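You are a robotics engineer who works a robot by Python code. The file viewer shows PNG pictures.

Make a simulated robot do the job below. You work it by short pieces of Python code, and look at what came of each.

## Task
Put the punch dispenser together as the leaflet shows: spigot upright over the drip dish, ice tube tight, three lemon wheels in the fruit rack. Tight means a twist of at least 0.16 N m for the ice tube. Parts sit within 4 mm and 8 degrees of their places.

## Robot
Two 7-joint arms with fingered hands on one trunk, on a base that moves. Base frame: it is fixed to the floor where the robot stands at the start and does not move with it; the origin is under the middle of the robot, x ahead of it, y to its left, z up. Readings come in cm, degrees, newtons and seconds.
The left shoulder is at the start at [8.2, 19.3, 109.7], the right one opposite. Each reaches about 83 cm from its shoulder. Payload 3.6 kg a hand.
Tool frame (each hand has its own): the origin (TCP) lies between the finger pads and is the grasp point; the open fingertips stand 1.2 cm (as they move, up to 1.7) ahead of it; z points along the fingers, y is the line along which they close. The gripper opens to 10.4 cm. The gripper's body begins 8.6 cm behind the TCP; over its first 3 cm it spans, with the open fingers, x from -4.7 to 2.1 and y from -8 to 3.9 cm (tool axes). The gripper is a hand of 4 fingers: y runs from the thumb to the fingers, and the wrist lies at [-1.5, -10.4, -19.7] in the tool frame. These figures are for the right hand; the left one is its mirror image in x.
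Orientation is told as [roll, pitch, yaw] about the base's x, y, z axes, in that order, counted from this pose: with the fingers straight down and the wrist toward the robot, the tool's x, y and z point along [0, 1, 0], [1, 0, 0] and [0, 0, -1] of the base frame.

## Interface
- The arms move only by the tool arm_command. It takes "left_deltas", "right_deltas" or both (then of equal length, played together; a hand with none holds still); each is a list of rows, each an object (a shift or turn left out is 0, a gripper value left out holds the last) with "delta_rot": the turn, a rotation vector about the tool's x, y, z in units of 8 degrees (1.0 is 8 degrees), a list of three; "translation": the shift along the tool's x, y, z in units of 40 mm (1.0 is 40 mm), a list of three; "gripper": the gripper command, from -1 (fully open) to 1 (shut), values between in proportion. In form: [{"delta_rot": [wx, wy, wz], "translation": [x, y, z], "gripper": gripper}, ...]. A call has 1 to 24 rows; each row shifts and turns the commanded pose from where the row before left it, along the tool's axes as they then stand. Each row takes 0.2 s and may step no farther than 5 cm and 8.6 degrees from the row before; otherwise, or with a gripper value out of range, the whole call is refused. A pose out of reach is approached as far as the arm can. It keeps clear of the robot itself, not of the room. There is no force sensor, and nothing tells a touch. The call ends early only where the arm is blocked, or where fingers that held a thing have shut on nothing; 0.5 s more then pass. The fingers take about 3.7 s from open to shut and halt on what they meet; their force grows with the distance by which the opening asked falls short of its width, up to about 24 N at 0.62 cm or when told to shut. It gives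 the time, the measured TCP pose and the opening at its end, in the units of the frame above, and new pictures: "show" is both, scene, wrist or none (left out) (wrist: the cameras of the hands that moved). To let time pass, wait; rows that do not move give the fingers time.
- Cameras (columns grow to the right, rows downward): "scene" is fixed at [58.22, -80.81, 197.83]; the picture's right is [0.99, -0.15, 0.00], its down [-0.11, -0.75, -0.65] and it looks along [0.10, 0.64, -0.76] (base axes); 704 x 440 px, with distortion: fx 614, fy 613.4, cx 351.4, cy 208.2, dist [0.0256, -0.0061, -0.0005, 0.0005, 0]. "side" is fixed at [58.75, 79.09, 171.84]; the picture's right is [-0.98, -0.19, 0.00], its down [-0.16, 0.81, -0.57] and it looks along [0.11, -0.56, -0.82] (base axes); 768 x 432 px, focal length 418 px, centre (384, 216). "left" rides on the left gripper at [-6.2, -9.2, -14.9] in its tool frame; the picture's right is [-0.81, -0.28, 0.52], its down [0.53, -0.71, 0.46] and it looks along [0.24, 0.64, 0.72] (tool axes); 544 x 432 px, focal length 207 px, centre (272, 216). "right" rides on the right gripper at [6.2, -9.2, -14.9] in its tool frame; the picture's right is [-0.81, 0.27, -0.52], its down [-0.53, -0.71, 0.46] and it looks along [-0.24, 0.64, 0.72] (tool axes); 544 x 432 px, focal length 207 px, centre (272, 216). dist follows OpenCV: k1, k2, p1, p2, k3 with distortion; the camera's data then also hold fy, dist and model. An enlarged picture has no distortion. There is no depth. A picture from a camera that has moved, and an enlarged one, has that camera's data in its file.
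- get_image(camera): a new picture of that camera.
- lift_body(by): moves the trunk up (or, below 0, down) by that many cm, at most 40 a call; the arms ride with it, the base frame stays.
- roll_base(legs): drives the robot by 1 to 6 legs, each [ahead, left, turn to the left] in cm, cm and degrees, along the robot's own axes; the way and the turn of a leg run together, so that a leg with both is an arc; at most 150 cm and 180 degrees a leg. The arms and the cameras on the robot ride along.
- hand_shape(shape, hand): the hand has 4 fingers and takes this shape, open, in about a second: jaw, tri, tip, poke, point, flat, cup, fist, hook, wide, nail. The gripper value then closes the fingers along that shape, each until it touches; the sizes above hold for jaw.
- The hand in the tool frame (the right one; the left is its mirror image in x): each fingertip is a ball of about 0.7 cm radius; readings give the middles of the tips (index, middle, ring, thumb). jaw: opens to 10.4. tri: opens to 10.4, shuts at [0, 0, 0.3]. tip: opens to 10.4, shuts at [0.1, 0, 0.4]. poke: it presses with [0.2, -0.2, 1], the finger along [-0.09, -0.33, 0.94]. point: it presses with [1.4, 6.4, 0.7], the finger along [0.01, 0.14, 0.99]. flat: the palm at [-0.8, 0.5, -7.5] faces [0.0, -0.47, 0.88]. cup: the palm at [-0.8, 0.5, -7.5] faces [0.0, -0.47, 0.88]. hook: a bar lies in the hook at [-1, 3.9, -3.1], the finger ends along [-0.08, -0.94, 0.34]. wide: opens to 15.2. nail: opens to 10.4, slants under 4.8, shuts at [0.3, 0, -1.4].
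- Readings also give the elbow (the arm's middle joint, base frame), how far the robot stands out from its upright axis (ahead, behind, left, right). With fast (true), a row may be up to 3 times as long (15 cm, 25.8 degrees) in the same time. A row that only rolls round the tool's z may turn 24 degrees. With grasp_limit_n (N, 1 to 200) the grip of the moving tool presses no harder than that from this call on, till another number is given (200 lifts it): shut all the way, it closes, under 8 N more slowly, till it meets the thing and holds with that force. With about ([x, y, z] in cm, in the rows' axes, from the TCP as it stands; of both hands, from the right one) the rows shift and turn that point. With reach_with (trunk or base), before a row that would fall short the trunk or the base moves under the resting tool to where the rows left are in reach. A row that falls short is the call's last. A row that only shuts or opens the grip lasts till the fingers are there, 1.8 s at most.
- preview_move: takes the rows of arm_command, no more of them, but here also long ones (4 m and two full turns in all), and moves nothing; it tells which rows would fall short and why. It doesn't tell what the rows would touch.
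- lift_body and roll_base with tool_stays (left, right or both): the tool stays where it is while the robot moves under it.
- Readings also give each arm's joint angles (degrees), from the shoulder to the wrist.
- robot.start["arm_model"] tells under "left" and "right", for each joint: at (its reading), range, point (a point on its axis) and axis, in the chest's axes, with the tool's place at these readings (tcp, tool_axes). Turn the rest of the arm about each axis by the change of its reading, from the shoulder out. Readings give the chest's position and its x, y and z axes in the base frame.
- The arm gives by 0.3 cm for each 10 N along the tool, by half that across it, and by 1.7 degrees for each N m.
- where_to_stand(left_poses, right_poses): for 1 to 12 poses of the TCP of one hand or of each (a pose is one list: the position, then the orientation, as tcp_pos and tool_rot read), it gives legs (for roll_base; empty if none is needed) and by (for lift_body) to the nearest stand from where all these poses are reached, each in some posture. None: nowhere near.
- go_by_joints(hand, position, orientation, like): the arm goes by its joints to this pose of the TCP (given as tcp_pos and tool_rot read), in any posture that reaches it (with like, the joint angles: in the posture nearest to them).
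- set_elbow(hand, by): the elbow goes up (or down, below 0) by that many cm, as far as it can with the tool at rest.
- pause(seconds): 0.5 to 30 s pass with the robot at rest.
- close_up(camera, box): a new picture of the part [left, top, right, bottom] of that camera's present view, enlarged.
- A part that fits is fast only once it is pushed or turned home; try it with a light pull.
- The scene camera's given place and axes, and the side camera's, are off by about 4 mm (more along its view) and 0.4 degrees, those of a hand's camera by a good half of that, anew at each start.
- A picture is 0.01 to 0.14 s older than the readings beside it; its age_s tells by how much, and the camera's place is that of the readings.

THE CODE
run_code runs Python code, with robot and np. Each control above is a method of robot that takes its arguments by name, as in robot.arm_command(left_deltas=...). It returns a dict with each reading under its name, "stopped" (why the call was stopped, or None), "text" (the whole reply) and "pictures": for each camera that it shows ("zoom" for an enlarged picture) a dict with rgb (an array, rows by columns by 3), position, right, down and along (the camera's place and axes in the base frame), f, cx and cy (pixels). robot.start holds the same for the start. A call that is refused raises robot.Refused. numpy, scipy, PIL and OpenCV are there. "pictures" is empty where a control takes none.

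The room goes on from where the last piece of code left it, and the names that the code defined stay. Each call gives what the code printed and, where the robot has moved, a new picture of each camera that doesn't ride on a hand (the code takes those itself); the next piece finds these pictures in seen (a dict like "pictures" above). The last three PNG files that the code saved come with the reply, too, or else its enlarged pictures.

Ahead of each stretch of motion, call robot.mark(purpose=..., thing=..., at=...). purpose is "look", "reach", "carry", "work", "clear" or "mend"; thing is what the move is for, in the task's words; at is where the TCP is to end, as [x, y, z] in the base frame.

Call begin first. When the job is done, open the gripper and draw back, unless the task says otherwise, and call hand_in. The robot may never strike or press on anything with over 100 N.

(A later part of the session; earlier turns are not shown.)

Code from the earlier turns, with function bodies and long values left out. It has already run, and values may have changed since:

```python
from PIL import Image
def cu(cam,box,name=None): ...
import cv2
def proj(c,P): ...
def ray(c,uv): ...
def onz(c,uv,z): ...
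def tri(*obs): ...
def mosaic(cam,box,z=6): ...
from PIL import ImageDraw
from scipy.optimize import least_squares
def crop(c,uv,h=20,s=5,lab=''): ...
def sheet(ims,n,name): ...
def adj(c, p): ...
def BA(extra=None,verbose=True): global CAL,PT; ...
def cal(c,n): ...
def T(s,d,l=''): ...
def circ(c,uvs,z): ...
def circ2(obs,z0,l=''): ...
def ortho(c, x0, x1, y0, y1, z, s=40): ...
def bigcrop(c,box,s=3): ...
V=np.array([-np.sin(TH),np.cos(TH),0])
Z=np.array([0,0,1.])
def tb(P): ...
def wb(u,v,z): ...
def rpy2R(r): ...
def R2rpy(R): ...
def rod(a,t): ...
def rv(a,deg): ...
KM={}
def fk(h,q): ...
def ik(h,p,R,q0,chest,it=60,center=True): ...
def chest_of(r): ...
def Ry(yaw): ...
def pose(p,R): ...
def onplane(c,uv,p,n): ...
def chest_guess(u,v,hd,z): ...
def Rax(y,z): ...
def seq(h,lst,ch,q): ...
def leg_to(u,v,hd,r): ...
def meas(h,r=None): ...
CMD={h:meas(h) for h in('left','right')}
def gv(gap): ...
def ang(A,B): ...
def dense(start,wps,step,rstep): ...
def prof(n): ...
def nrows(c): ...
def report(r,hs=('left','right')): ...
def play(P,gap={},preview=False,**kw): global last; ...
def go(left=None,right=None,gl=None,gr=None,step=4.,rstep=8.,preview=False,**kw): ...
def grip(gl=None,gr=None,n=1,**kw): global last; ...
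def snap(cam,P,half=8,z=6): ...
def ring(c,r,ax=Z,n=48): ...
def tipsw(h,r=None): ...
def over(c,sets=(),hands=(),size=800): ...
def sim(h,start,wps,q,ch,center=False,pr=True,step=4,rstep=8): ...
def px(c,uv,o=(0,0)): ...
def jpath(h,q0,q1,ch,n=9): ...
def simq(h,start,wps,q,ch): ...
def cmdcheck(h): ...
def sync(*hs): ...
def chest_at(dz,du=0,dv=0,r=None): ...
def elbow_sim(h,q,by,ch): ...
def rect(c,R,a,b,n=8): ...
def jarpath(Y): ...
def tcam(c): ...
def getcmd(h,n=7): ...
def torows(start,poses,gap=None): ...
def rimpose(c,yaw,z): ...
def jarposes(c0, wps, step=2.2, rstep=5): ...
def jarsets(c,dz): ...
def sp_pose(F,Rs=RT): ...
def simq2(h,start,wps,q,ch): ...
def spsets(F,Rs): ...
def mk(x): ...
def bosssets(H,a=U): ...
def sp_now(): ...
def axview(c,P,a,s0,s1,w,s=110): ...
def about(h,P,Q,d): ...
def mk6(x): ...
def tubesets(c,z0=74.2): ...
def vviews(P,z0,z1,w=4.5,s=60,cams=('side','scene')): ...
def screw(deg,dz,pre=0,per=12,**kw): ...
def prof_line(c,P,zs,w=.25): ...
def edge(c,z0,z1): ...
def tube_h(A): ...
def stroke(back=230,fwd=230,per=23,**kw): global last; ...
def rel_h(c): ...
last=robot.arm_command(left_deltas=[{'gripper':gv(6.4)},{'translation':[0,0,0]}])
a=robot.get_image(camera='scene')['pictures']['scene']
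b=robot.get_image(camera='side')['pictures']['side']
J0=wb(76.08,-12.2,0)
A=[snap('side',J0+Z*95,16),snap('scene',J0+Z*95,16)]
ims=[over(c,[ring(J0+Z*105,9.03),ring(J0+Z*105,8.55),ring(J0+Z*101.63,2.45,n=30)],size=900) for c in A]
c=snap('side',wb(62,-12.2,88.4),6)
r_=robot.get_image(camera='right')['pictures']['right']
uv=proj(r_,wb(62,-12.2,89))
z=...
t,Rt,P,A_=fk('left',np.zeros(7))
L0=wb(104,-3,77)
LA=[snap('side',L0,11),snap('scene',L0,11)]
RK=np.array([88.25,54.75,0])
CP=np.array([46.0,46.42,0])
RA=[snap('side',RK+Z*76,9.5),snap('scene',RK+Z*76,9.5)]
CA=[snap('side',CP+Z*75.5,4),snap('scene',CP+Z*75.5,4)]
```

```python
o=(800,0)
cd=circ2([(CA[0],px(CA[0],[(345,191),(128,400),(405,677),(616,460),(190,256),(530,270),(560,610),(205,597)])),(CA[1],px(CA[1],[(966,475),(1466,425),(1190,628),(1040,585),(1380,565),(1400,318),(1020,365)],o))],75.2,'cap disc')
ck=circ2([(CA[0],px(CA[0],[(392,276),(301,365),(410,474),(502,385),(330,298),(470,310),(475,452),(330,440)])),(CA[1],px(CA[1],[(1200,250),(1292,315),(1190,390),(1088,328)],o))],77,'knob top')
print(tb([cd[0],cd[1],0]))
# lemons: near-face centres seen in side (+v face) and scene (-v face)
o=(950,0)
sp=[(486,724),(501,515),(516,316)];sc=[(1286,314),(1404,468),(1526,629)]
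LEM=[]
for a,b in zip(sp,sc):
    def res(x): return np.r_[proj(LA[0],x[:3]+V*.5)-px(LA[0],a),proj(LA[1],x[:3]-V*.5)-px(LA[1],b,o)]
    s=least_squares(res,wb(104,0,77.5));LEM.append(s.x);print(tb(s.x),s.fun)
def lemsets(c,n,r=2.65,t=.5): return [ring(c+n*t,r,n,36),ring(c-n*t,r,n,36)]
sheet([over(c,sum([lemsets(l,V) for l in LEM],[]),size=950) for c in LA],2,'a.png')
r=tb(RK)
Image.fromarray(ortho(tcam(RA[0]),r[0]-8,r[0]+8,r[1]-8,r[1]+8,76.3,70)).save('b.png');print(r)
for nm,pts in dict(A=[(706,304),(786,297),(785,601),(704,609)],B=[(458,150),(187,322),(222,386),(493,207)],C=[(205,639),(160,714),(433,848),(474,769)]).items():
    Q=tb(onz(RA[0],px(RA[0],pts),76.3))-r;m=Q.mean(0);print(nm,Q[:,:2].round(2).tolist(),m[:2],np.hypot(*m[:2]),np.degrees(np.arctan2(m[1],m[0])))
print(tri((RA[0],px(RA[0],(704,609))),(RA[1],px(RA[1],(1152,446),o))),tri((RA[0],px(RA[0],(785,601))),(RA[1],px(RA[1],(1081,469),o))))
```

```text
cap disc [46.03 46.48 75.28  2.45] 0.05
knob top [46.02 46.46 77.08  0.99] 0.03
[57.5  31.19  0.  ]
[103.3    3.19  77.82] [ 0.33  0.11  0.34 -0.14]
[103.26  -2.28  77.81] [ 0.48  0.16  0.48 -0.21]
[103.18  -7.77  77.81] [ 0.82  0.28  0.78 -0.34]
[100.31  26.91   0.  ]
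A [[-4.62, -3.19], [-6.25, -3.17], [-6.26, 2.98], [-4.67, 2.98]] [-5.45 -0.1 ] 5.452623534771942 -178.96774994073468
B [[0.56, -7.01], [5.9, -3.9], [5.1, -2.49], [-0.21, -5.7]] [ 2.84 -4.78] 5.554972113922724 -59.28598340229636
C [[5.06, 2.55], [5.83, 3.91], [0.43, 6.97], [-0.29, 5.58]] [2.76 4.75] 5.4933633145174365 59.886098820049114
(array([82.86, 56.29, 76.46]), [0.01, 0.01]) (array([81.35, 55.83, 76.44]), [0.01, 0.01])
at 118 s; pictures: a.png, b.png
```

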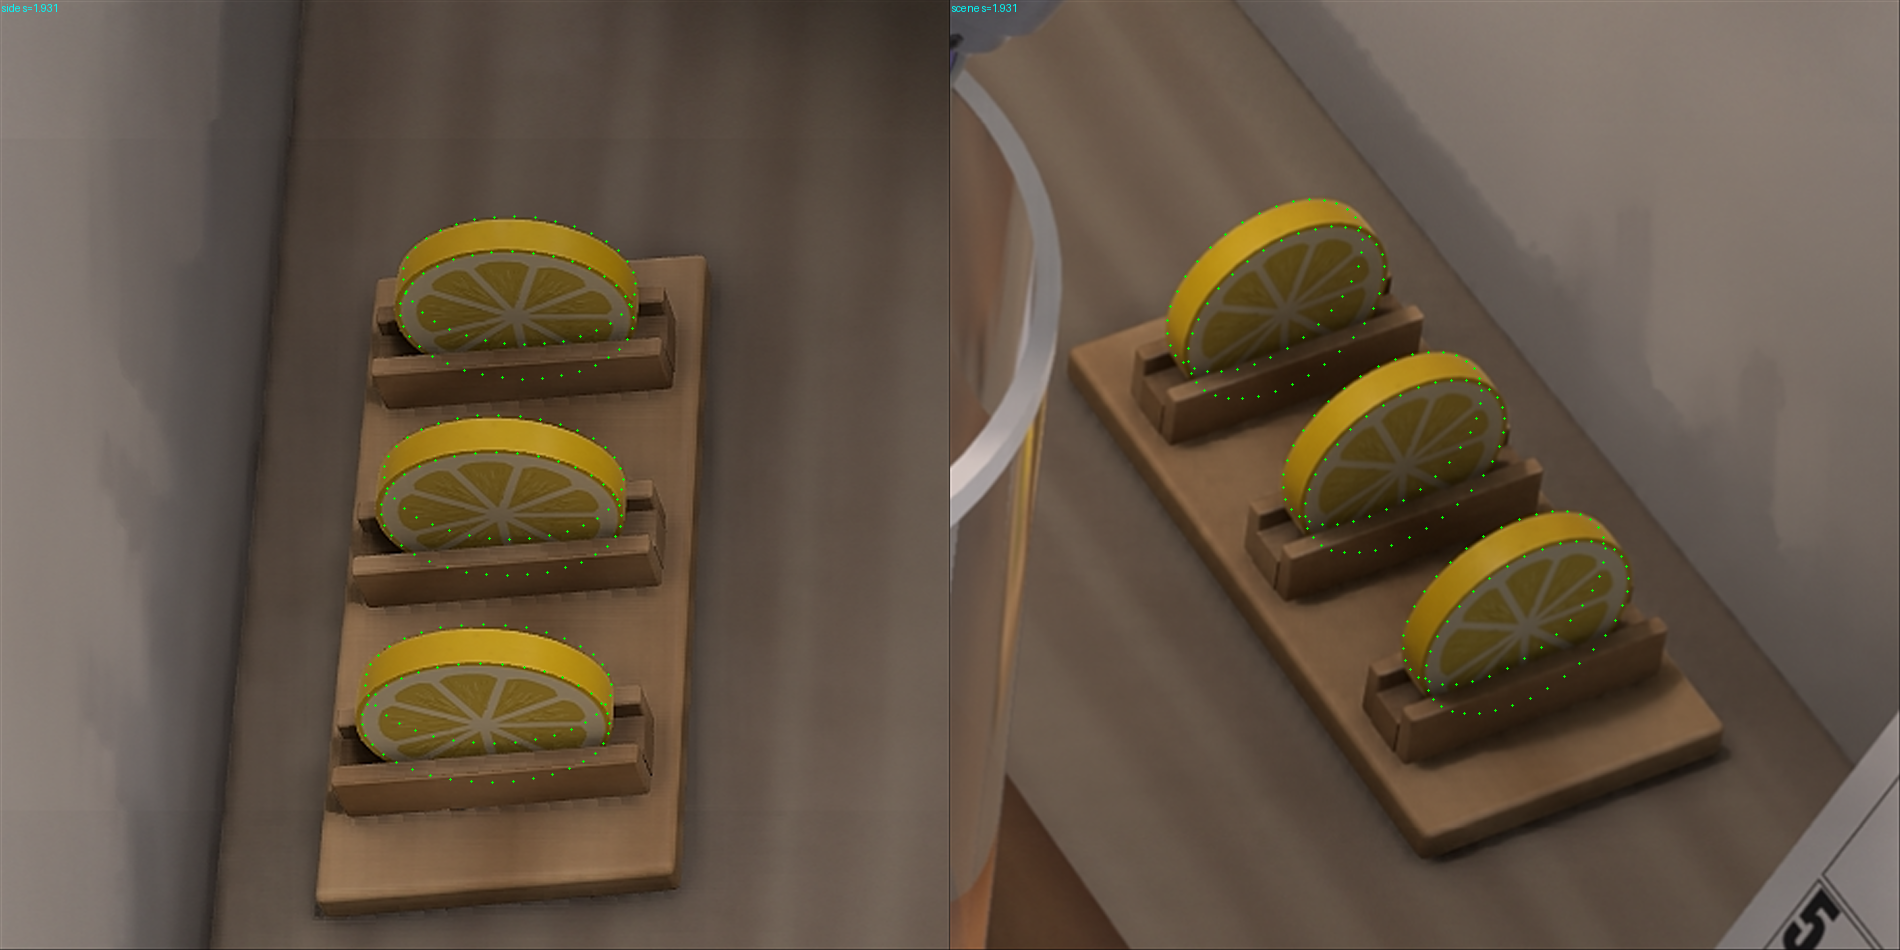

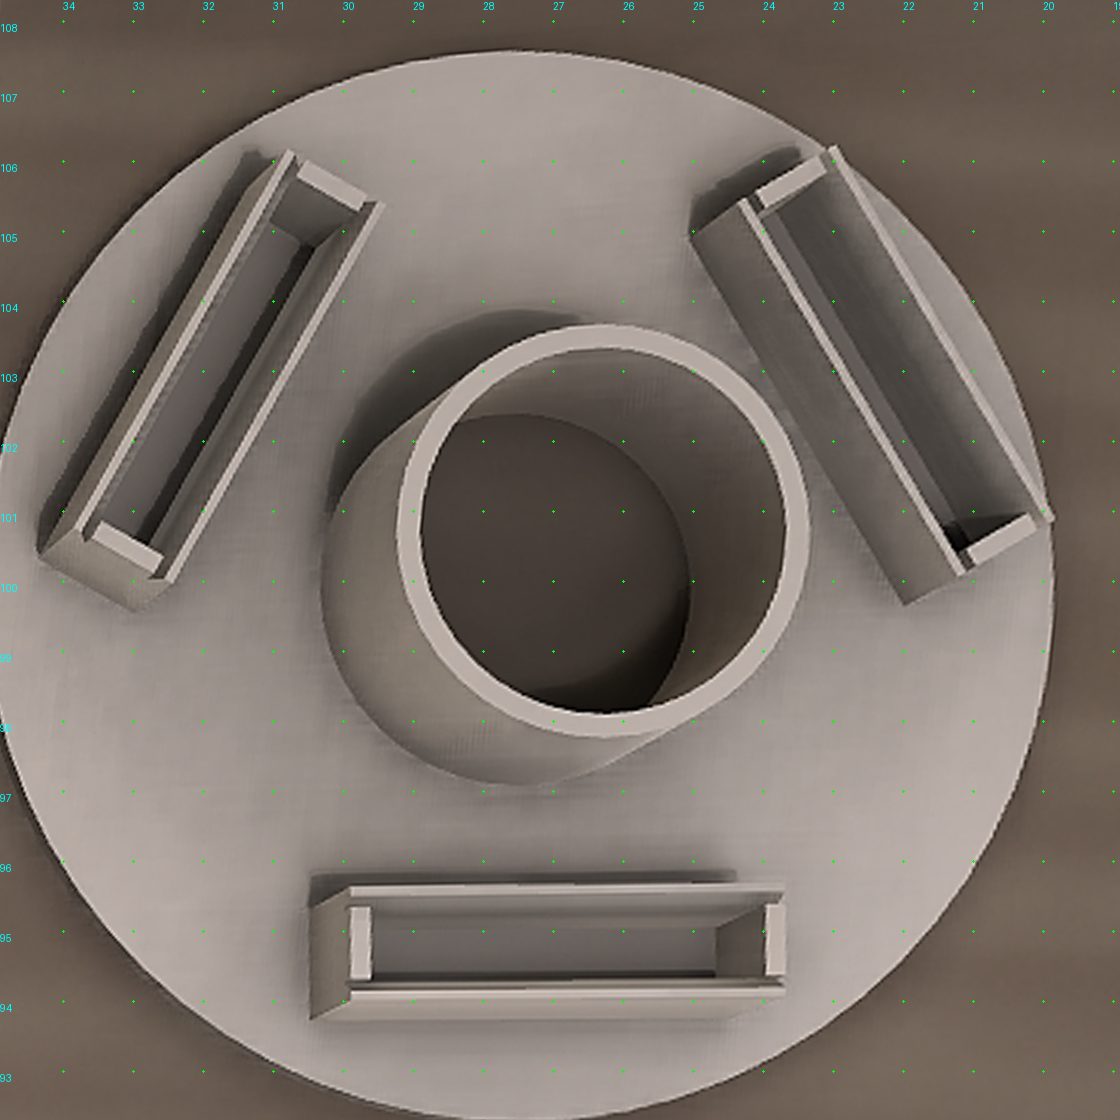

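```python
def toolview(c,h,x=0,y0=-8,y1=8,z0=-10,z1=6,s=55,r=None):
    p,R=meas(h,r);Zs,Ys=np.meshgrid(np.arange(z0,z1,1/s),np.arange(y0,y1,1/s),indexing='ij')
    uv=proj(c,p+np.stack([np.full_like(Ys,x),Ys,Zs],-1)@R.T).astype(np.float32)
    im=Image.fromarray(cv2.remap(c['rgb'],uv[...,0],uv[...,1],cv2.INTER_CUBIC));d=ImageDraw.Draw(im)
    for y in range(y0,y1):
        d.text(((y-y0)*s,0),str(y),fill=(0,255,255))
        for zz in range(z0,z1):
            u,v=(y-y0)*s,(zz-z0)*s;d.ellipse([u-1,v-1,u+1,v+1],fill=(0,255,0))
            if y==y0:d.text((0,v),str(zz),fill=(0,255,255))
    return np.array(im)
sheet([toolview(A[1],'left'),toolview(z,'right')],2,'a.png')
p,R=meas('left')
for a,b in [((318,335),(1474,305)),((318,262),(1472,232))]:
    P,e=tri((A[0],px(A[0],a)),(A[1],px(A[1],b,(900,0))));print((P-p)@R,e)
ch=chest_of(last)
J0=wb(76.05,-12.2,0)
def slot(a): return J0+5.5*wb(np.cos(np.radians(a)),np.sin(np.radians(a)),0)
def lpick(i,b):
    R=rv(V,-b)@Ry(-90);return LEM[i]-R[:,2]*2.45,R
q0=np.array(last['left_joint angles'])
seeds={-240:[107,17,-106,60,121,-104,-170],-120:[100,30,-100,80,110,-100,-80],0:[80,50,-80,110,100,-90,30],'low':[60,30,-60,50,90,-50,-60]}
for du in(2.7,4.7):
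  for dv in(5,10,15,20):
    for dz in(0,-5,-10):
        c=chest_at(dz,du,dv);out=[]
        for nm,(p,R),sd in [('rack',(RK+Z*77.6,Ry(-20)),'low'),('lem',lpick(2,40),'low'),('s0',(slot(180)+Z*111,Ry(0)),0),('s120',(slot(60)+Z*111,Ry(-120)),-120),('s240',(slot(-60)+Z*111,Ry(-240)),-240),('s240lo',(slot(-60)+Z*102,Ry(-240)),-240)]:
            q,e,m=ik('left',p,R,seeds[sd],c,it=40);out.append('%s %.1f/%.0f'%(nm,e,m))
        print(du,dv,dz,out,np.round(q))
```

```text
[-0.17 -4.63 -1.69] [0.01, 0.01]
[-0.23 -4.35 -5.16] [0.04, 0.04]
2.7 5 0 ['rack 8.3/18', 'lem 0.3/9', 's0 0.0/5', 's120 0.0/30', 's240 1.5/0', 's240lo 0.6/0'] [ 112.   -6. -110.   63.  108. -111. -172.]
2.7 5 -5 ['rack 4.4/19', 'lem 0.0/42', 's0 0.0/6', 's120 0.0/27', 's240 2.5/0', 's240lo 0.1/0'] [ 123.   -5. -110.   67.  115. -113. -172.]
2.7 5 -10 ['rack 1.5/15', 'lem 0.0/49', 's0 0.0/9', 's120 0.0/22', 's240 4.4/0', 's240lo 0.2/0'] [ 134.   -4. -110.   69.  121. -115. -172.]
2.7 10 0 ['rack 6.1/18', 'lem 0.8/4', 's0 0.0/11', 's120 0.0/33', 's240 3.2/0', 's240lo 1.8/0'] [ 109.  -16. -107.   48.  105. -115. -172.]
2.7 10 -5 ['rack 2.2/0', 'lem 0.0/37', 's0 0.0/12', 's120 0.0/29', 's240 4.5/0', 's240lo 1.1/0'] [ 121.  -15. -109.   53.  114. -115. -172.]
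2.7 10 -10 ['rack 0.0/28', 'lem 0.0/44', 's0 0.0/15', 's120 0.0/25', 's240 6.8/0', 's240lo 1.6/0'] [ 132.  -14. -110.   56.  122. -115. -172.]
2.7 15 0 ['rack 4.2/18', 'lem 2.2/0', 's0 0.0/19', 's120 0.0/35', 's240 11.8/0', 's240lo 10.2/0'] [ 105.  -23. -107.   25.  100. -115. -172.]
2.7 15 -5 ['rack 0.0/9', 'lem 0.0/30', 's0 0.0/20', 's120 0.0/31', 's240 13.5/0', 's240lo 7.4/0'] [ 117.  -23. -108.   31.  110. -115. -172.]
2.7 15 -10 ['rack 0.0/43', 'lem 0.0/38', 's0 0.0/22', 's120 0.0/27', 's240 17.3/0', 's240lo 7.1/0'] [ 128.  -23. -110.   34.  119. -115. -172.]
2.7 20 0 ['rack 2.6/18', 'lem 3.5/16', 's0 0.0/24', 's120 0.0/36', 's240 24.9/0', 's240lo 22.0/0'] [ 105.  -23. -105.   24.   99. -115. -172.]
2.7 20 -5 ['rack 0.0/33', 'lem 0.0/21', 's0 0.0/26', 's120 0.0/33', 's240 22.7/0', 's240lo 23.0/0'] [ 114.  -23. -106.   19.  103. -115. -172.]
2.7 20 -10 ['rack 0.0/51', 'lem 0.0/30', 's0 0.0/23', 's120 0.0/29', 's240 18.4/0', 's240lo 22.5/0'] [ 125.  -23. -106.   22.  110. -115. -172.]
4.7 5 0 ['rack 6.3/18', 'lem 0.0/34', 's0 0.0/1', 's120 0.0/32', 's240 0.0/1', 's240lo 0.0/3'] [ 114.   -4. -111.   70.  112. -109. -169.]
4.7 5 -5 ['rack 2.6/2', 'lem 0.0/46', 's0 0.0/3', 's120 0.0/28', 's240 0.6/0', 's240lo 0.0/4'] [ 125.   -3. -110.   73.  118. -111. -168.]
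4.7 5 -10 ['rack 0.0/22', 'lem 0.0/53', 's0 0.0/6', 's120 0.0/24', 's240 2.5/0', 's240lo 0.0/1'] [ 135.   -2. -109.   75.  123. -114. -168.]
4.7 10 0 ['rack 4.0/18', 'lem 0.0/31', 's0 0.0/8', 's120 0.0/34', 's240 1.0/0', 's240lo 0.0/0'] [ 112.  -14. -110.   57.  111. -112. -172.]
4.7 10 -5 ['rack 0.1/9', 'lem 0.0/42', 's0 0.0/9', 's120 0.0/31', 's240 2.2/0', 's240lo 0.0/1'] [ 122.  -13. -109.   61.  118. -114. -170.]
4.7 10 -10 ['rack 0.0/43', 'lem 0.0/47', 's0 0.0/13', 's120 0.0/27', 's240 4.3/0', 's240lo 0.3/0'] [ 134.  -12. -110.   63.  125. -115. -170.]
4.7 15 0 ['rack 2.0/18', 'lem 0.0/22', 's0 0.0/16', 's120 0.0/37', 's240 5.9/0', 's240lo 4.4/0'] [ 107.  -23. -107.   36.  105. -115. -172.]
4.7 15 -5 ['rack 0.0/36', 'lem 0.0/35', 's0 0.0/17', 's120 0.0/33', 's240 7.4/0', 's240lo 2.5/0'] [ 120.  -23. -109.   43.  116. -115. -172.]
4.7 15 -10 ['rack 0.0/53', 'lem 0.0/41', 's0 0.0/20', 's120 0.0/29', 's240 11.7/0', 's240lo 2.7/0'] [ 132.  -23. -111.   45.  125. -115. -172.]
4.7 20 0 ['rack 0.1/9', 'lem 1.0/4', 's0 0.0/23', 's120 0.0/38', 's240 21.4/0', 's240lo 20.7/0'] [ 104.  -23. -105.   24.  100. -115. -172.]
4.7 20 -5 ['rack 0.0/46', 'lem 0.0/28', 's0 0.0/24', 's120 0.0/35', 's240 22.7/0', 's240lo 17.6/0'] [ 116.  -23. -107.   27.  109. -115. -172.]
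4.7 20 -10 ['rack 0.0/60', 'lem 0.0/34', 's0 0.0/22', 's120 0.0/31', 's240 17.7/0', 's240lo 15.8/0'] [ 126.  -23. -108.   23.  116. -115. -172.]
at 118 s; pictures: a.png
```

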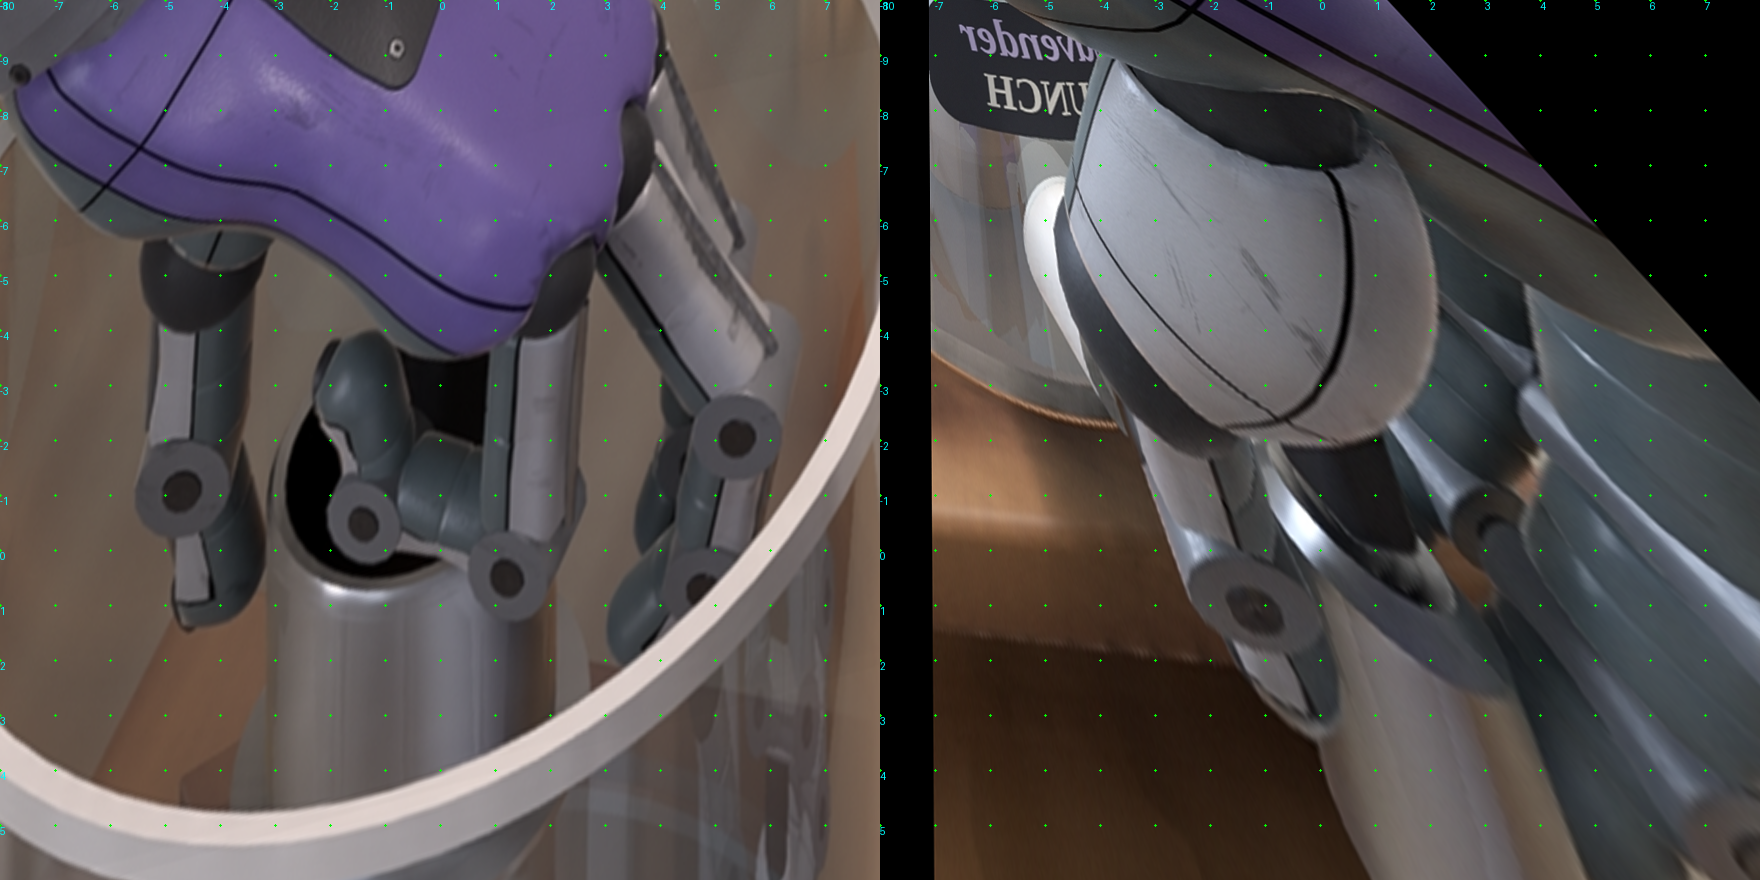

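```python
print({k:v for k,v in last.items() if 'stands' in k or 'trunk' in k or 'robot x' in k})
def chest_stand(u,v,hd,dz,r=None):
    r=r or last;cp,cR=chest_of(r);x,y,h=r['robot x, y, heading'];F=rv(Z,h)[:,0]
    cp=cp+Z*dz-F*.22*dz;cR=cR@rv([0,1,0],-.71*dz);Q=rv(Z,hd+16.8-h)
    return wb(u,v,0)+Q@(cp-np.array([x,y,0])),Q@cR
TL=6
def lplace(a,zc,tl=TL):
    R=Ry(a-180)@rv([1,0,0],tl);return slot(a)+Z*(zc+2.1)-R[:,2]*.33,R
print(tb(lplace(180,99.3)[1].T))
def ev(u,v,hd,dz):
    c=chest_stand(u,v,hd,dz);out=[];w=99
    for nm,(p,R),sd in [('rack',(RK+Z*77.6,Ry(0)),'low'),('lem',lpick(2,30),'low'),('s0',lplace(180,109),0),('s0lo',lplace(180,99.3),0),('s240',lplace(-60,109),-240),('s240lo',lplace(-60,99.3),-240)]:
        q,e,m=ik('left',p,R,seeds[sd],c,it=30);out.append('%s %.1f/%.0f'%(nm,e,m));w=min(w,m-10*e)
    return w,out,np.round(q)
for hd in(-10,-20,-30):
  for u in(31.3,34):
    for v in(-12,-7,-2):
      for dz in(0,-5):
        w,out,q=ev(u,v,hd,dz)
        if w>0: print(hd,u,v,dz,round(w),out,q)
```

```text
{'trunk travel left (down, up)': [-49.2, 4.4], 'robot x, y, heading': [36.01, -10.75, 16.5], 'stands out': [60.6, 26.0, 33.2, 37.0]}
[[ 0.    1.    0.  ]
 [ 0.99 -0.   -0.1 ]
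 [-0.1   0.   -0.99]]
-10 34 -12 0 4 ['rack 1.1/16', 'lem 0.0/22', 's0 0.0/7', 's0lo 0.0/7', 's240 0.0/5', 's240lo 0.0/7'] [ 114.    6. -110.   75.  111. -104. -165.]
-10 34 -12 -5 2 ['rack 0.0/41', 'lem 0.0/49', 's0 0.0/8', 's0lo 0.0/4', 's240 0.0/2', 's240lo 0.0/9'] [ 124.    7. -109.   79.  117. -106. -163.]
-10 34 -7 0 2 ['rack 0.0/28', 'lem 0.1/9', 's0 0.0/14', 's0lo 0.0/14', 's240 0.0/2', 's240lo 0.0/5'] [ 112.   -4. -108.   62.  111. -106. -167.]
-20 31.3 -12 -5 1 ['rack 0.0/38', 'lem 0.0/51', 's0 0.0/6', 's0lo 0.0/1', 's240 0.0/2', 's240lo 0.0/9'] [ 126.   20. -112.   83.  116. -106. -162.]
-20 31.3 -7 0 4 ['rack 0.0/26', 'lem 0.0/22', 's0 0.0/12', 's0lo 0.0/11', 's240 0.0/4', 's240lo 0.0/7'] [ 113.    9. -110.   67.  111. -105. -165.]
-20 31.3 -7 -5 0 ['rack 0.0/50', 'lem 0.0/49', 's0 0.0/12', 's0lo 0.0/8', 's240 0.0/0', 's240lo 0.0/8'] [ 124.   11. -111.   72.  117. -107. -163.]
-20 31.3 -2 0 0 ['rack 0.0/39', 'lem 0.3/9', 's0 0.0/20', 's0lo 0.0/19', 's240 0.0/0', 's240lo 0.0/3'] [ 110.   -1. -109.   52.  110. -108. -169.]
-20 34 -7 0 6 ['rack 0.0/44', 'lem 0.0/44', 's0 0.0/8', 's0lo 0.0/7', 's240 0.0/6', 's240lo 0.0/12'] [ 114.   11. -111.   75.  114. -103. -159.]
-20 34 -7 -5 3 ['rack 0.0/61', 'lem 0.0/60', 's0 0.0/9', 's0lo 0.0/5', 's240 0.0/3', 's240lo 0.0/10'] [ 125.   12. -111.   79.  119. -105. -158.]
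-20 34 -2 0 3 ['rack 0.0/52', 'lem 0.0/38', 's0 0.0/16', 's0lo 0.0/16', 's240 0.0/3', 's240lo 0.0/9'] [ 112.    1. -109.   61.  114. -106. -162.]
-30 31.3 -7 0 4 ['rack 0.0/40', 'lem 0.0/45', 's0 0.0/4', 's0lo 0.0/4', 's240 0.0/6', 's240lo 0.0/13'] [ 115.   24. -112.   80.  113. -102. -158.]
-30 31.3 -7 -5 1 ['rack 0.0/57', 'lem 0.0/62', 's0 0.0/6', 's0lo 0.0/1', 's240 0.0/3', 's240lo 0.0/10'] [ 126.   26. -113.   84.  118. -105. -157.]
-30 31.3 -2 0 4 ['rack 0.0/50', 'lem 0.0/41', 's0 0.0/12', 's0lo 0.0/12', 's240 0.0/4', 's240lo 0.0/11'] [ 113.   15. -111.   67.  114. -104. -161.]
-30 31.3 -2 -5 1 ['rack 0.0/64', 'lem 0.0/59', 's0 0.0/13', 's0lo 0.0/9', 's240 0.0/1', 's240lo 0.0/9'] [ 124.   16. -112.   72.  119. -106. -159.]
-30 34 -7 0 0 ['rack 0.0/53', 'lem 0.0/58', 's0 0.0/1', 's0lo 0.0/0', 's240 0.0/8', 's240lo 0.0/15'] [ 116.   25. -112.   86.  114. -100. -153.]
-30 34 -2 0 7 ['rack 0.0/60', 'lem 0.0/54', 's0 0.0/9', 's0lo 0.0/9', 's240 0.0/7', 's240lo 0.0/13'] [ 114.   16. -111.   74.  116. -102. -155.]
-30 34 -2 -5 3 ['rack 0.0/69', 'lem 0.0/69', 's0 0.0/10', 's0lo 0.0/6', 's240 0.0/3', 's240lo 0.0/11'] [ 125.   17. -112.   79.  121. -104. -153.]
at 118 s; pictures: none, as the robot has not moved
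```

```python
print(robot.start['right_tcp_pos'],robot.start['right_tool_rot'],robot.start['right_joint angles'],robot.start['stands out'])
a_=cal(robot.get_image(camera='scene')['pictures']['scene'],'scene');b_=cal(robot.get_image(camera='side')['pictures']['side'],'side')
x,y,h=last['robot x, y, heading'];B=np.array([x,y,0]);Q=rv(Z,h)
for nm,ua,ub in[('hip',(335,800),(1150,370)),('knee',(462,718),(970,515))]:
    s=least_squares(lambda w:np.r_[proj(a_,B+Q@(w*[1,-1,1]))-np.array(ua)/2,proj(b_,B+Q@w)-np.array(ub)/2],[0,15,70.]);print(nm,s.x,s.fun)
CP=np.array([46.03,46.47,0])
pl,Rl=CMD['left'];pr,Rr=CMD['right']
WL=[(J0+Z*105,Ry(-184)),(wb(74.5,-9,110),Ry(-168)),(wb(68,4,108.5),Ry(-138)),(wb(60,24,92),Ry(-95)),(CP+Z*83,Ry(-74)),(CP+Z*79.5,Ry(-70))]
o=sim('left',CMD['left'],WL,np.array(last['left_joint angles']),ch,step=4.5)
WR=[(pr-Rr[:,2]*6,Rr),(wb(54.5,-22,96),rv(V,-20)@Ry(70)),(wb(50,-46,88),Ry(30))]
o2=sim('right',CMD['right'],WR,np.array(last['right_joint angles']),ch)
```

```text
[45.28, 3.0, 105.02] [0.0, -0.1, 0.0] [128.2, 15.5, -65.3, 115.8, 66.7, -115.2, 88.3] [52.8, 27.9, 55.9, 31.7]
hip [-9.33 15.51 87.03] [ 0.04  0.76 -0.48 -1.  ]
knee [  3.09 -11.88  28.98] [  0.85  25.07 -16.13 -33.17]
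[ 109   17 -105   69  123 -105 -137] e 0.0 m 10 tcp [ 76. -12. 102.] elb [ 66.   5. 127.] wr [ 86. -15. 121.]
[ 113   19 -103   70  127 -106 -130] e 0.0 m 9 tcp [ 76. -12. 106.] elb [ 66.   6. 129.] wr [ 86. -14. 126.]
[ 116   24 -102   74  131 -106 -123] e 0.0 m 9 tcp [ 75. -11. 109.] elb [ 65.   9. 131.] wr [ 86. -11. 129.]
[ 118   31 -102   80  133 -103 -116] e 0.0 m 12 tcp [ 74.  -9. 110.] elb [ 63.  12. 132.] wr [ 85.  -7. 130.]
[ 118   39 -103   86  134  -99 -111] e 0.0 m 16 tcp [ 73.  -6. 110.] elb [ 61.  16. 131.] wr [ 83.  -3. 130.]
[ 119   48 -104   93  134  -96 -106] e 0.0 m 19 tcp [ 71.  -2. 109.] elb [ 58.  20. 131.] wr [ 81.   2. 129.]
[ 120   57 -105   98  133  -94 -103] e 0.0 m 21 tcp [ 69.   2. 109.] elb [ 54.  23. 131.] wr [ 78.   7. 129.]
[ 121   66 -106  101  131  -93 -101] e 0.0 m 22 tcp [ 67.   5. 108.] elb [ 51.  26. 130.] wr [ 76.  12. 128.]
[ 120   74 -108  103  129  -91 -100] e 0.0 m 24 tcp [ 66.   9. 106.] elb [ 47.  28. 129.] wr [ 73.  16. 126.]
[ 118   80 -109  103  127  -88 -101] e 0.0 m 27 tcp [ 64.  12. 104.] elb [ 43.  29. 128.] wr [ 71.  21. 123.]
[ 116   85 -111  101  125  -85 -104] e 0.0 m 30 tcp [ 63.  16. 101.] elb [ 41.  29. 127.] wr [ 69.  24. 121.]
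[ 113   89 -114   98  125  -81 -107] e 0.0 m 33 tcp [62. 19. 98.] elb [ 39.  30. 126.] wr [ 67.  28. 118.]
[ 110   91 -116   93  126  -77 -110] e 0.0 m 31 tcp [61. 21. 95.] elb [ 38.  30. 126.] wr [ 64.  31. 114.]
[ 107   91 -120   87  130  -72 -115] e 0.0 m 27 tcp [60. 24. 92.] elb [ 37.  30. 125.] wr [ 62.  35. 111.]
[ 104   91 -124   80  138  -68 -121] e 0.0 m 23 tcp [59. 28. 89.] elb [ 37.  30. 125.] wr [ 60.  38. 109.]
[  99   87 -129   71  150  -63 -128] e 0.0 m 14 tcp [58. 30. 86.] elb [ 39.  30. 125.] wr [ 57.  41. 105.]
[  86   82 -127   64  164  -58 -135] e 0.3 m 0 tcp [57. 31. 82.] elb [ 41.  29. 123.] wr [ 56.  42. 101.]
[  67   80 -108   60  164  -58 -135] e 0.7 m 0 tcp [57. 31. 80.] elb [ 41.  29. 121.] wr [55. 42. 99.]
[  82   25 -111  132   11  -58   30] e 0.0 m 12 tcp [ 59. -12.  91.] elb [ 61. -51. 114.] wr [ 52. -24. 109.]
[  85   25 -109  139   14  -64   31] e 0.0 m 5 tcp [ 58. -13.  94.] elb [ 62. -51. 115.] wr [ 51. -24. 112.]
[  82   29 -108  144   11  -70   36] e 0.9 m 0 tcp [ 57. -15.  95.] elb [ 61. -53. 114.] wr [ 49. -26. 113.]
[  79   37 -109  144    6  -73   39] e 6.5 m 0 tcp [ 55. -19.  96.] elb [ 58. -57. 114.] wr [ 50. -29. 111.]
[  77   48 -111  144    0  -73   42] e 11.9 m 0 tcp [ 54. -23.  96.] elb [ 54. -62. 115.] wr [ 50. -33. 109.]
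[  76   62 -114  144   -4  -68   44] e 16.5 m 0 tcp [ 53. -26.  96.] elb [ 49. -66. 117.] wr [ 50. -39. 108.]
[  74   78 -116  144   -7  -59   45] e 19.2 m 0 tcp [ 52. -30.  95.] elb [ 42. -70. 121.] wr [ 48. -45. 107.]
[  72   89 -118  144   -9  -50   48] e 18.5 m 0 tcp [ 52. -34.  94.] elb [ 37. -71. 124.] wr [ 46. -49. 107.]
[  71   95 -119  144  -11  -42   54] e 14.8 m 0 tcp [ 51. -38.  93.] elb [ 34. -71. 126.] wr [ 44. -51. 107.]
[  71   98 -121  144  -14  -36   61] e 9.6 m 0 tcp [ 50. -41.  91.] elb [ 33. -71. 127.] wr [ 43. -52. 107.]
[  72  100 -123  144  -16  -31   68] e 3.9 m 0 tcp [ 50. -44.  89.] elb [ 32. -71. 127.] wr [ 42. -53. 107.]
[  73  101 -124  144  -17  -28   72] e 0.9 m 0 tcp [ 50. -46.  88.] elb [ 31. -71. 127.] wr [ 42. -53. 107.]
at 118 s; pictures: none, as the robot has not moved
```

```python
ql=np.array(last['left_joint angles']);qr=np.array(last['right_joint angles'])
WL=[(J0+Z*105,Ry(-180)),(wb(74.5,-9.5,109.5),Ry(-158)),(wb(69,2,107.5),Ry(-115)),(wb(60,24,91),Ry(-50)),(CP+Z*83,Ry(-26)),(CP+Z*79.5,Ry(-20))]
o=sim('left',CMD['left'],WL,ql,ch,step=4.5,rstep=8.4)
WR=[(pr-Rr[:,2]*5.2,rv(V,-4)@Rr),(wb(55.5,-17,93),rv(V,-36)@Ry(88)),(wb(55,-30,88),rv(Z,-15)@rv(V,-45)@Ry(88))]
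o2=sim('right',CMD['right'],WR,qr,ch)
```

```text
[ 109   18 -105   69  123 -104 -136] e 0.0 m 11 tcp [ 76. -12. 102.] elb [ 66.   5. 127.] wr [ 86. -15. 121.]
[ 112   20 -103   70  128 -105 -128] e 0.0 m 10 tcp [ 76. -12. 105.] elb [ 66.   6. 129.] wr [ 87. -13. 125.]
[ 115   23 -102   73  131 -103 -120] e 0.0 m 12 tcp [ 76. -11. 108.] elb [ 65.   8. 130.] wr [ 86. -11. 127.]
[ 116   29 -102   77  134 -100 -113] e 0.0 m 15 tcp [ 75. -10. 109.] elb [ 64.  11. 131.] wr [ 85.  -8. 129.]
[ 117   34 -102   82  135  -96 -107] e 0.0 m 19 tcp [ 74.  -9. 109.] elb [ 63.  13. 131.] wr [ 84.  -6. 129.]
[ 118   40 -103   87  135  -92 -101] e 0.0 m 23 tcp [ 73.  -7. 109.] elb [ 61.  16. 131.] wr [ 83.  -2. 129.]
[ 119   47 -104   93  135  -88  -96] e 0.0 m 27 tcp [ 72.  -5. 109.] elb [ 58.  19. 131.] wr [ 81.   1. 129.]
[ 119   54 -105   98  134  -84  -91] e 0.0 m 30 tcp [ 71.  -2. 109.] elb [ 56.  22. 131.] wr [ 79.   5. 128.]
[ 120   61 -106  102  133  -81  -86] e 0.0 m 31 tcp [ 70.   0. 108.] elb [ 53.  24. 130.] wr [ 77.   8. 128.]
[ 121   68 -107  105  131  -78  -82] e 0.0 m 33 tcp [ 69.   3. 107.] elb [ 50.  26. 129.] wr [ 74.  12. 127.]
[ 121   75 -108  108  129  -75  -79] e 0.0 m 35 tcp [ 68.   5. 106.] elb [ 46.  28. 129.] wr [ 72.  15. 126.]
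[ 121   82 -110  110  126  -72  -76] e 0.0 m 34 tcp [ 66.   8. 105.] elb [ 43.  29. 128.] wr [ 69.  18. 124.]
[ 119   88 -111  111  123  -69  -75] e 0.0 m 33 tcp [ 65.  11. 103.] elb [ 39.  30. 127.] wr [ 67.  21. 122.]
[ 118   94 -113  111  121  -65  -74] e 0.0 m 33 tcp [ 64.  14. 100.] elb [ 36.  30. 126.] wr [ 64.  24. 120.]
[ 116   99 -115  110  120  -61  -75] e 0.0 m 32 tcp [63. 16. 98.] elb [ 33.  30. 125.] wr [ 61.  27. 118.]
[ 114  103 -118  107  120  -56  -75] e 0.0 m 29 tcp [62. 19. 95.] elb [ 31.  30. 125.] wr [ 59.  29. 115.]
[ 113  105 -121  104  122  -50  -77] e 0.0 m 26 tcp [61. 22. 93.] elb [ 30.  29. 125.] wr [ 56.  32. 113.]
[ 113  107 -126  100  124  -44  -78] e 0.0 m 21 tcp [60. 25. 90.] elb [ 29.  29. 124.] wr [ 54.  33. 110.]
[ 115  107 -131   95  129  -40  -81] e 0.0 m 16 tcp [59. 28. 88.] elb [ 29.  29. 124.] wr [ 52.  36. 108.]
[ 118  107 -140   90  136  -34  -84] e 0.0 m 7 tcp [58. 30. 85.] elb [ 29.  29. 123.] wr [ 50.  37. 105.]
[ 116  101 -147   87  160  -23  -99] e 2.5 m 0 tcp [57. 31. 82.] elb [ 31.  29. 124.] wr [ 49.  37. 102.]
[ 122  100 -147   86  164  -19 -105] e 9.0 m 0 tcp [57. 31. 80.] elb [ 32.  30. 123.] wr [ 52.  37. 104.]
[  82   25 -111  132   10  -58   29] e 0.0 m 12 tcp [ 60. -12.  91.] elb [ 61. -51. 113.] wr [ 52. -24. 109.]
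[  83   25 -110  139    8  -66   30] e 0.0 m 5 tcp [ 58. -13.  94.] elb [ 62. -51. 114.] wr [ 50. -24. 111.]
[  79   26 -115  144   -3  -75   30] e 0.0 m 0 tcp [ 56. -15.  93.] elb [ 60. -51. 112.] wr [ 46. -26. 110.]
[  75   30 -121  144  -14  -80   29] e 2.5 m 0 tcp [ 55. -19.  93.] elb [ 58. -54. 111.] wr [ 45. -28. 108.]
[  72   35 -126  144  -24  -82   31] e 3.2 m 0 tcp [ 54. -22.  92.] elb [ 56. -56. 110.] wr [ 43. -31. 106.]
[  69   41 -130  144  -34  -82   33] e 2.4 m 0 tcp [ 54. -25.  90.] elb [ 54. -59. 110.] wr [ 41. -33. 104.]
[  68   46 -134  144  -42  -81   37] e 0.5 m 0 tcp [ 55. -28.  89.] elb [ 52. -61. 111.] wr [ 40. -36. 103.]
[  67   48 -135  143  -45  -80   39] e 0.0 m 1 tcp [ 55. -30.  88.] elb [ 51. -62. 111.] wr [ 40. -37. 103.]
at 118 s; pictures: none, as the robot has not moved
```

```python
WL=[(J0+Z*105,Ry(-182)),(wb(75,-10.5,110),Ry(-165)),(wb(72,-3,112),Ry(-135))]
o=sim('left',CMD['left'],WL,ql,ch)
WR=[(pr-Rr[:,2]*5.2,Rr),(wb(57.5,-17,94.3),rv(V,-18)@Ry(90)),(wb(57.5,-25,89),rv(V,-15)@Ry(86)),(wb(57,-37,85),rv(V,-15)@Ry(70))]
o2=sim('right',CMD['right'],WR,qr,ch)
for sd in([70,50,-80,80,90,-60,-40],[60,40,-65,80,70,-60,-30],[80,55,-90,80,100,-60,-40]):
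    qc,e,m=ik('left',CP+Z*82,Ry(-45),sd,ch,center=False);print(np.round(qc),e,m)
    W2=[(CP+Z*76.5,Ry(-45)),(CP+Z*82,Ry(-45)),(wb(64,14,103),Ry(-35)),(wb(73,-6,109.5),Ry(-20)),(J0+Z*108,Ry(-15)),(J0+Z*103.3,Ry(-15))]
    oo=sim('left',(CP+Z*82,Ry(-45)),W2,qc,ch,pr=False);print(np.round(oo[2]),np.round(oo[-3]),np.round(oo[-1]))
```

```text
[ 109   17 -105   69  123 -104 -137] e 0.0 m 11 tcp [ 76. -12. 101.] elb [ 66.   5. 127.] wr [ 86. -15. 121.]
[ 112   19 -104   69  127 -106 -131] e 0.0 m 9 tcp [ 76. -12. 105.] elb [ 66.   6. 129.] wr [ 86. -14. 125.]
[ 115   22 -103   72  130 -105 -124] e 0.0 m 10 tcp [ 76. -12. 108.] elb [ 65.   7. 130.] wr [ 86. -12. 127.]
[ 117   26 -102   75  133 -103 -117] e 0.0 m 12 tcp [ 75. -11. 110.] elb [ 64.   9. 131.] wr [ 86. -10. 129.]
[ 118   30 -102   79  135 -100 -111] e 0.0 m 15 tcp [ 75. -10. 111.] elb [ 63.  12. 132.] wr [ 85.  -8. 130.]
[ 119   35 -102   83  136  -97 -105] e 0.0 m 18 tcp [ 74.  -8. 111.] elb [ 62.  14. 132.] wr [ 84.  -5. 131.]
[ 120   41 -102   87  137  -94 -100] e 0.0 m 21 tcp [ 73.  -6. 112.] elb [ 60.  17. 132.] wr [ 83.  -2. 131.]
[ 122   47 -103   91  137  -92  -96] e 0.0 m 23 tcp [ 72.  -4. 112.] elb [ 58.  19. 132.] wr [ 81.   2. 132.]
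[ 122   50 -103   93  137  -90  -93] e 0.0 m 25 tcp [ 72.  -3. 112.] elb [ 57.  20. 132.] wr [ 80.   3. 132.]
[  82   25 -111  132   11  -58   30] e 0.0 m 12 tcp [ 59. -12.  91.] elb [ 61. -51. 113.] wr [ 52. -24. 109.]
[  84   25 -109  138   14  -63   30] e 0.0 m 6 tcp [ 58. -13.  94.] elb [ 62. -51. 115.] wr [ 51. -24. 112.]
[  89   31 -109  141   24  -59   29] e 0.0 m 3 tcp [ 58. -16.  94.] elb [ 62. -54. 117.] wr [ 52. -27. 113.]
[  89   39 -111  143   24  -54   27] e 0.0 m 1 tcp [ 57. -19.  93.] elb [ 60. -58. 118.] wr [ 53. -30. 113.]
[  87   45 -114  142   20  -48   25] e 0.0 m 2 tcp [ 57. -22.  91.] elb [ 57. -60. 118.] wr [ 53. -33. 110.]
[  85   52 -117  140   17  -42   23] e 0.0 m 4 tcp [ 57. -25.  89.] elb [ 55. -63. 118.] wr [ 53. -36. 108.]
[  81   59 -117  139   11  -37   24] e 0.0 m 5 tcp [ 57. -28.  88.] elb [ 51. -66. 118.] wr [ 52. -39. 107.]
[  77   67 -117  138    5  -32   26] e 0.0 m 6 tcp [ 57. -32.  86.] elb [ 47. -68. 118.] wr [ 51. -42. 105.]
[  73   74 -115  136   -1  -26   31] e 0.0 m 8 tcp [ 57. -35.  85.] elb [ 44. -69. 119.] wr [ 50. -46. 104.]
[  71   77 -114  135   -5  -23   34] e 0.0 m 9 tcp [ 57. -37.  85.] elb [ 42. -70. 120.] wr [ 50. -47. 104.]
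[  56.   91.  -97.   76.  164.  -40. -122.] 4.23357257594663 0.0
[  -4.   88.  -37.   74.  164.  -40. -122.] [-10. 147.   9. 132. 164.  17.  -4.] [-21. 147.  11. 132. 164.  30. -15.]
[  39.   91.  -80.   76.  164.  -40. -122.] 4.511187247334376 0.0
[  -7.   88.  -33.   74.  164.  -40. -122.] [-10. 147.   9. 132. 164.  17.  -4.] [-21. 147.  11. 132. 164.  30. -15.]
[  71.   91. -111.   76.  164.  -40. -122.] 3.9611721478059256 0.0
[   0.   89.  -41.   74.  164.  -40. -122.] [-10. 147.   9. 132. 164.  17.  -4.] [-21. 147.  11. 132. 164.  30. -15.]
at 118 s; pictures: none, as the robot has not moved
```

```python
for yaw in(-45,-20):
  for sd in([10,25,60,80,0,-60,-90],[10,45,20,80,60,-60,-90],[0,65,0,80,90,-60,-90]):
    qc,e,m=ik('left',CP+Z*82,Ry(yaw),sd,ch,center=False);print(yaw,np.round(qc),round(e,1),round(m),'elb',np.round(tb(ch[0]+ch[1]@fk('left',qc)[2][3])))
    W2=[(CP+Z*76.5,Ry(yaw)),(CP+Z*82,Ry(yaw)),(wb(64,14,103),Ry(yaw)),(wb(73,-6,109.5),Ry(-20)),(J0+Z*108,Ry(-15)),(J0+Z*103.3,Ry(-15))]
    oo=sim('left',(CP+Z*82,Ry(yaw)),W2,qc,ch,pr=False);print('    ',np.round(oo[2]),np.round(oo[-3]),np.round(oo[-1]),'elb',np.round(tb(ch[0]+ch[1]@fk('left',oo[-1])[2][3])))
```

```text
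-45 [  21.   24.   62.   77.   45. -109.  -99.] 0.0 6 elb [ 39.  14. 100.]
     [  20.   24.   62.   75.   45. -107. -100.] [  57.   22.  -26.  129.   33. -114.   31.] [  50.   23.  -30.  127.   27. -106.   31.] elb [ 54.   9. 104.]
-45 [ -6.  43.  37.  77.  85. -80. -85.] 0.0 35 elb [ 29.  21. 106.]
     [ -5.  43.  36.  75.  85. -79. -87.] [  69.   37.  -42.  129.   46. -102.   46.] [ 63.  37. -47. 127.  38. -96.  47.] elb [ 56.  15. 110.]
-45 [-21.  60.  23.  77. 111. -60. -88.] 0.0 45 elb [ 29.  26. 114.]
     [-20.  60.  20.  75. 112. -59. -90.] [-49. 132.  66. 129.  62. -61.  75.] [-57. 136.  63. 127.  51. -60.  82.] elb [ 59.  18. 132.]
-20 [  23.   14.   72.   89.   36. -103.  -83.] 0.0 12 elb [40.  9. 98.]
     [  23.   14.   72.   87.   36. -101.  -85.] [  57.   22.  -26.  129.   33. -114.   31.] [  50.   23.  -30.  127.   27. -106.   31.] elb [ 54.   9. 104.]
-20 [-10.  34.  44.  89.  74. -71. -62.] 0.0 44 elb [ 26.  18. 104.]
     [ -9.  33.  43.  87.  74. -70. -63.] [  67.   35.  -39.  129.   44. -104.   44.] [ 60.  35. -44. 127.  36. -97.  45.] elb [ 55.  15. 109.]
-20 [-32.  55.  30.  89. 101. -43. -60.] 0.0 34 elb [ 24.  25. 114.]
     [-31.  55.  28.  87. 102. -41. -62.] [-52. 132.  70. 129.  62. -63.  73.] [-59. 135.  66. 127.  51. -62.  81.] elb [ 59.  19. 131.]
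at 118 s; pictures: none, as the robot has not moved
```

```python
qc,e,m=ik('left',CP+Z*83,Ry(-30),[-7,36,42,85,78,-75,-72],ch,center=False);print(qc,e)
jpath('left',o[-1],qc,ch,11)
print()
WL2=WL+[(wb(69,3,108),Ry(-105))]
o3=sim('left',CMD['left'],WL2,ql,ch,pr=False)
for by in(-12,-18):
    qe=elbow_sim('left',o3[-1],by,ch);print(by,np.round(qe))
    sim('left',WL2[-1],[(wb(60,24,91),Ry(-50)),(CP+Z*83,Ry(-33)),(CP+Z*78,Ry(-30))],qe,ch)
```

```text
[ -8.56  37.14  43.66  85.53  78.21 -76.51 -70.39] 0.00022080590296668596
[ 122   50 -103   93  137  -90  -93] tcp [ 72.  -3. 112.] rpy [   0.    0. -118.] elb [ 57.  20. 132.] wr [ 80.   3. 132.]
[109  49 -88  92 131 -89 -91] tcp [ 73.  -6. 110.] rpy [   5.   -2. -118.] elb [ 58.  20. 128.] wr [ 81.   2. 130.]
[ 96  47 -74  91 125 -88 -89] tcp [ 75.  -8. 109.] rpy [   9.   -6. -114.] elb [ 58.  19. 123.] wr [ 81.   2. 127.]
[ 83  46 -59  91 119 -86 -87] tcp [ 76.  -9. 107.] rpy [  13.  -10. -109.] elb [ 57.  19. 119.] wr [ 81.   4. 124.]
[ 70  45 -44  90 113 -85 -84] tcp [ 77.  -8. 105.] rpy [  15.  -15. -100.] elb [ 56.  19. 114.] wr [ 81.   7. 121.]
[ 57  43 -30  89 107 -83 -82] tcp [ 78.  -6. 102.] rpy [ 15. -19. -89.] elb [ 53.  19. 110.] wr [ 80.  11. 117.]
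[ 44  42 -15  88 102 -82 -80] tcp [79. -1. 98.] rpy [ 12. -22. -76.] elb [ 49.  19. 107.] wr [ 77.  16. 113.]
[ 31  41   0  88  96 -81 -77] tcp [77.  5. 94.] rpy [  7. -21. -60.] elb [ 44.  19. 105.] wr [ 72.  21. 108.]
[ 18  40  14  87  90 -79 -75] tcp [73. 13. 89.] rpy [  2. -17. -43.] elb [ 39.  19. 103.] wr [ 66.  27. 105.]
[  5  38  29  86  84 -78 -73] tcp [67. 22. 85.] rpy [ -1. -10. -28.] elb [ 33.  19. 103.] wr [ 58.  33. 103.]
[ -9  37  44  86  78 -77 -70] tcp [58. 31. 83.] rpy [  0.   0. -13.] elb [ 27.  19. 105.] wr [ 49.  38. 103.]

-12 [ 63.  61. -32. 107. 111. -98. -62.]
[ 59  65 -30 109 111 -94 -63] e 0.0 m 21 tcp [ 68.   4. 107.] elb [ 47.  26. 118.] wr [ 72.  14. 127.]
[ 49  75 -26 111 114 -85 -65] e 0.0 m 30 tcp [ 67.   7. 105.] elb [ 43.  28. 120.] wr [ 69.  18. 125.]
[ 37  86 -24 112 119 -72 -70] e 0.0 m 32 tcp [ 66.  10. 103.] elb [ 39.  30. 124.] wr [ 67.  21. 123.]
[ 27  98 -28 112 129 -57 -79] e 0.0 m 32 tcp [ 64.  13. 101.] elb [ 37.  30. 130.] wr [ 64.  24. 121.]
[ 27 104 -38 110 138 -48 -86] e 0.0 m 26 tcp [63. 16. 99.] elb [ 37.  29. 133.] wr [ 62.  26. 118.]
[ 29 105 -48 108 145 -41 -92] e 0.0 m 19 tcp [62. 18. 96.] elb [ 36.  29. 133.] wr [ 59.  29. 116.]
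[ 31 105 -56 106 151 -37 -97] e 0.0 m 13 tcp [61. 21. 94.] elb [ 36.  29. 133.] wr [ 57.  31. 114.]
[  34  104  -64  102  159  -33 -103] e 0.0 m 5 tcp [60. 24. 91.] elb [ 35.  29. 132.] wr [ 55.  33. 111.]
[  40  102  -74   97  164  -32 -107] e 0.0 m 0 tcp [59. 26. 89.] elb [ 35.  30. 131.] wr [ 53.  35. 109.]
[  60   99  -94   91  164  -33 -108] e 0.4 m 0 tcp [58. 29. 87.] elb [ 34.  30. 128.] wr [ 51.  37. 106.]
[  92   98 -128   85  164  -31 -109] e 0.9 m 0 tcp [58. 31. 84.] elb [ 33.  30. 126.] wr [ 50.  38. 103.]
[ 104   91 -147   78  164  -30 -124] e 9.0 m 0 tcp [57. 31. 80.] elb [ 37.  30. 124.] wr [ 50.  38. 100.]
[  61   87 -108   74  164  -32 -128] e 12.2 m 0 tcp [57. 31. 78.] elb [ 38.  30. 123.] wr [50. 39. 98.]
-18 [  54.   47.  -12.  107.  101. -113.  -58.]
[  49   50   -9  109  101 -110  -58] e 0.0 m 5 tcp [ 68.   4. 107.] elb [ 49.  22. 111.] wr [ 72.  14. 127.]
[  38   55   -1  111  101 -105  -59] e 0.0 m 10 tcp [ 67.   7. 105.] elb [ 45.  24. 111.] wr [ 69.  18. 125.]
[  25   58    9  112  100 -100  -60] e 0.0 m 15 tcp [ 66.  10. 103.] elb [ 40.  25. 111.] wr [ 67.  21. 123.]
[ 12  58  19 112  98 -97 -61] e 0.0 m 18 tcp [ 64.  13. 101.] elb [ 37.  25. 111.] wr [ 64.  24. 121.]
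[  4  54  27 110  94 -95 -62] e 0.0 m 20 tcp [63. 16. 99.] elb [ 34.  25. 110.] wr [ 62.  26. 118.]
[ -2  51  33 108  91 -93 -64] e 0.0 m 22 tcp [62. 18. 96.] elb [ 32.  24. 108.] wr [ 59.  29. 116.]
[ -6  47  38 106  88 -91 -65] e 0.0 m 24 tcp [61. 21. 94.] elb [ 30.  23. 107.] wr [ 57.  31. 114.]
[ -8  44  40 102  85 -88 -66] e 0.0 m 27 tcp [60. 24. 91.] elb [ 28.  21. 107.] wr [ 55.  33. 111.]
[ -9  42  42  97  83 -86 -69] e 0.0 m 29 tcp [59. 26. 89.] elb [ 28.  21. 106.] wr [ 53.  35. 109.]
[ -9  41  43  91  82 -83 -72] e 0.0 m 32 tcp [58. 29. 87.] elb [ 28.  20. 106.] wr [ 51.  37. 106.]
[ -8  39  43  85  80 -79 -73] e 0.0 m 36 tcp [58. 31. 84.] elb [ 28.  20. 105.] wr [ 50.  38. 103.]
[ -6  36  41  80  78 -74 -76] e 0.0 m 41 tcp [57. 31. 80.] elb [ 28.  19. 104.] wr [ 49.  38. 100.]
[ -5  35  39  77  77 -72 -78] e 0.0 m 43 tcp [57. 31. 78.] elb [ 29.  18. 103.] wr [49. 38. 98.]
at 118 s; pictures: none, as the robot has not moved
```

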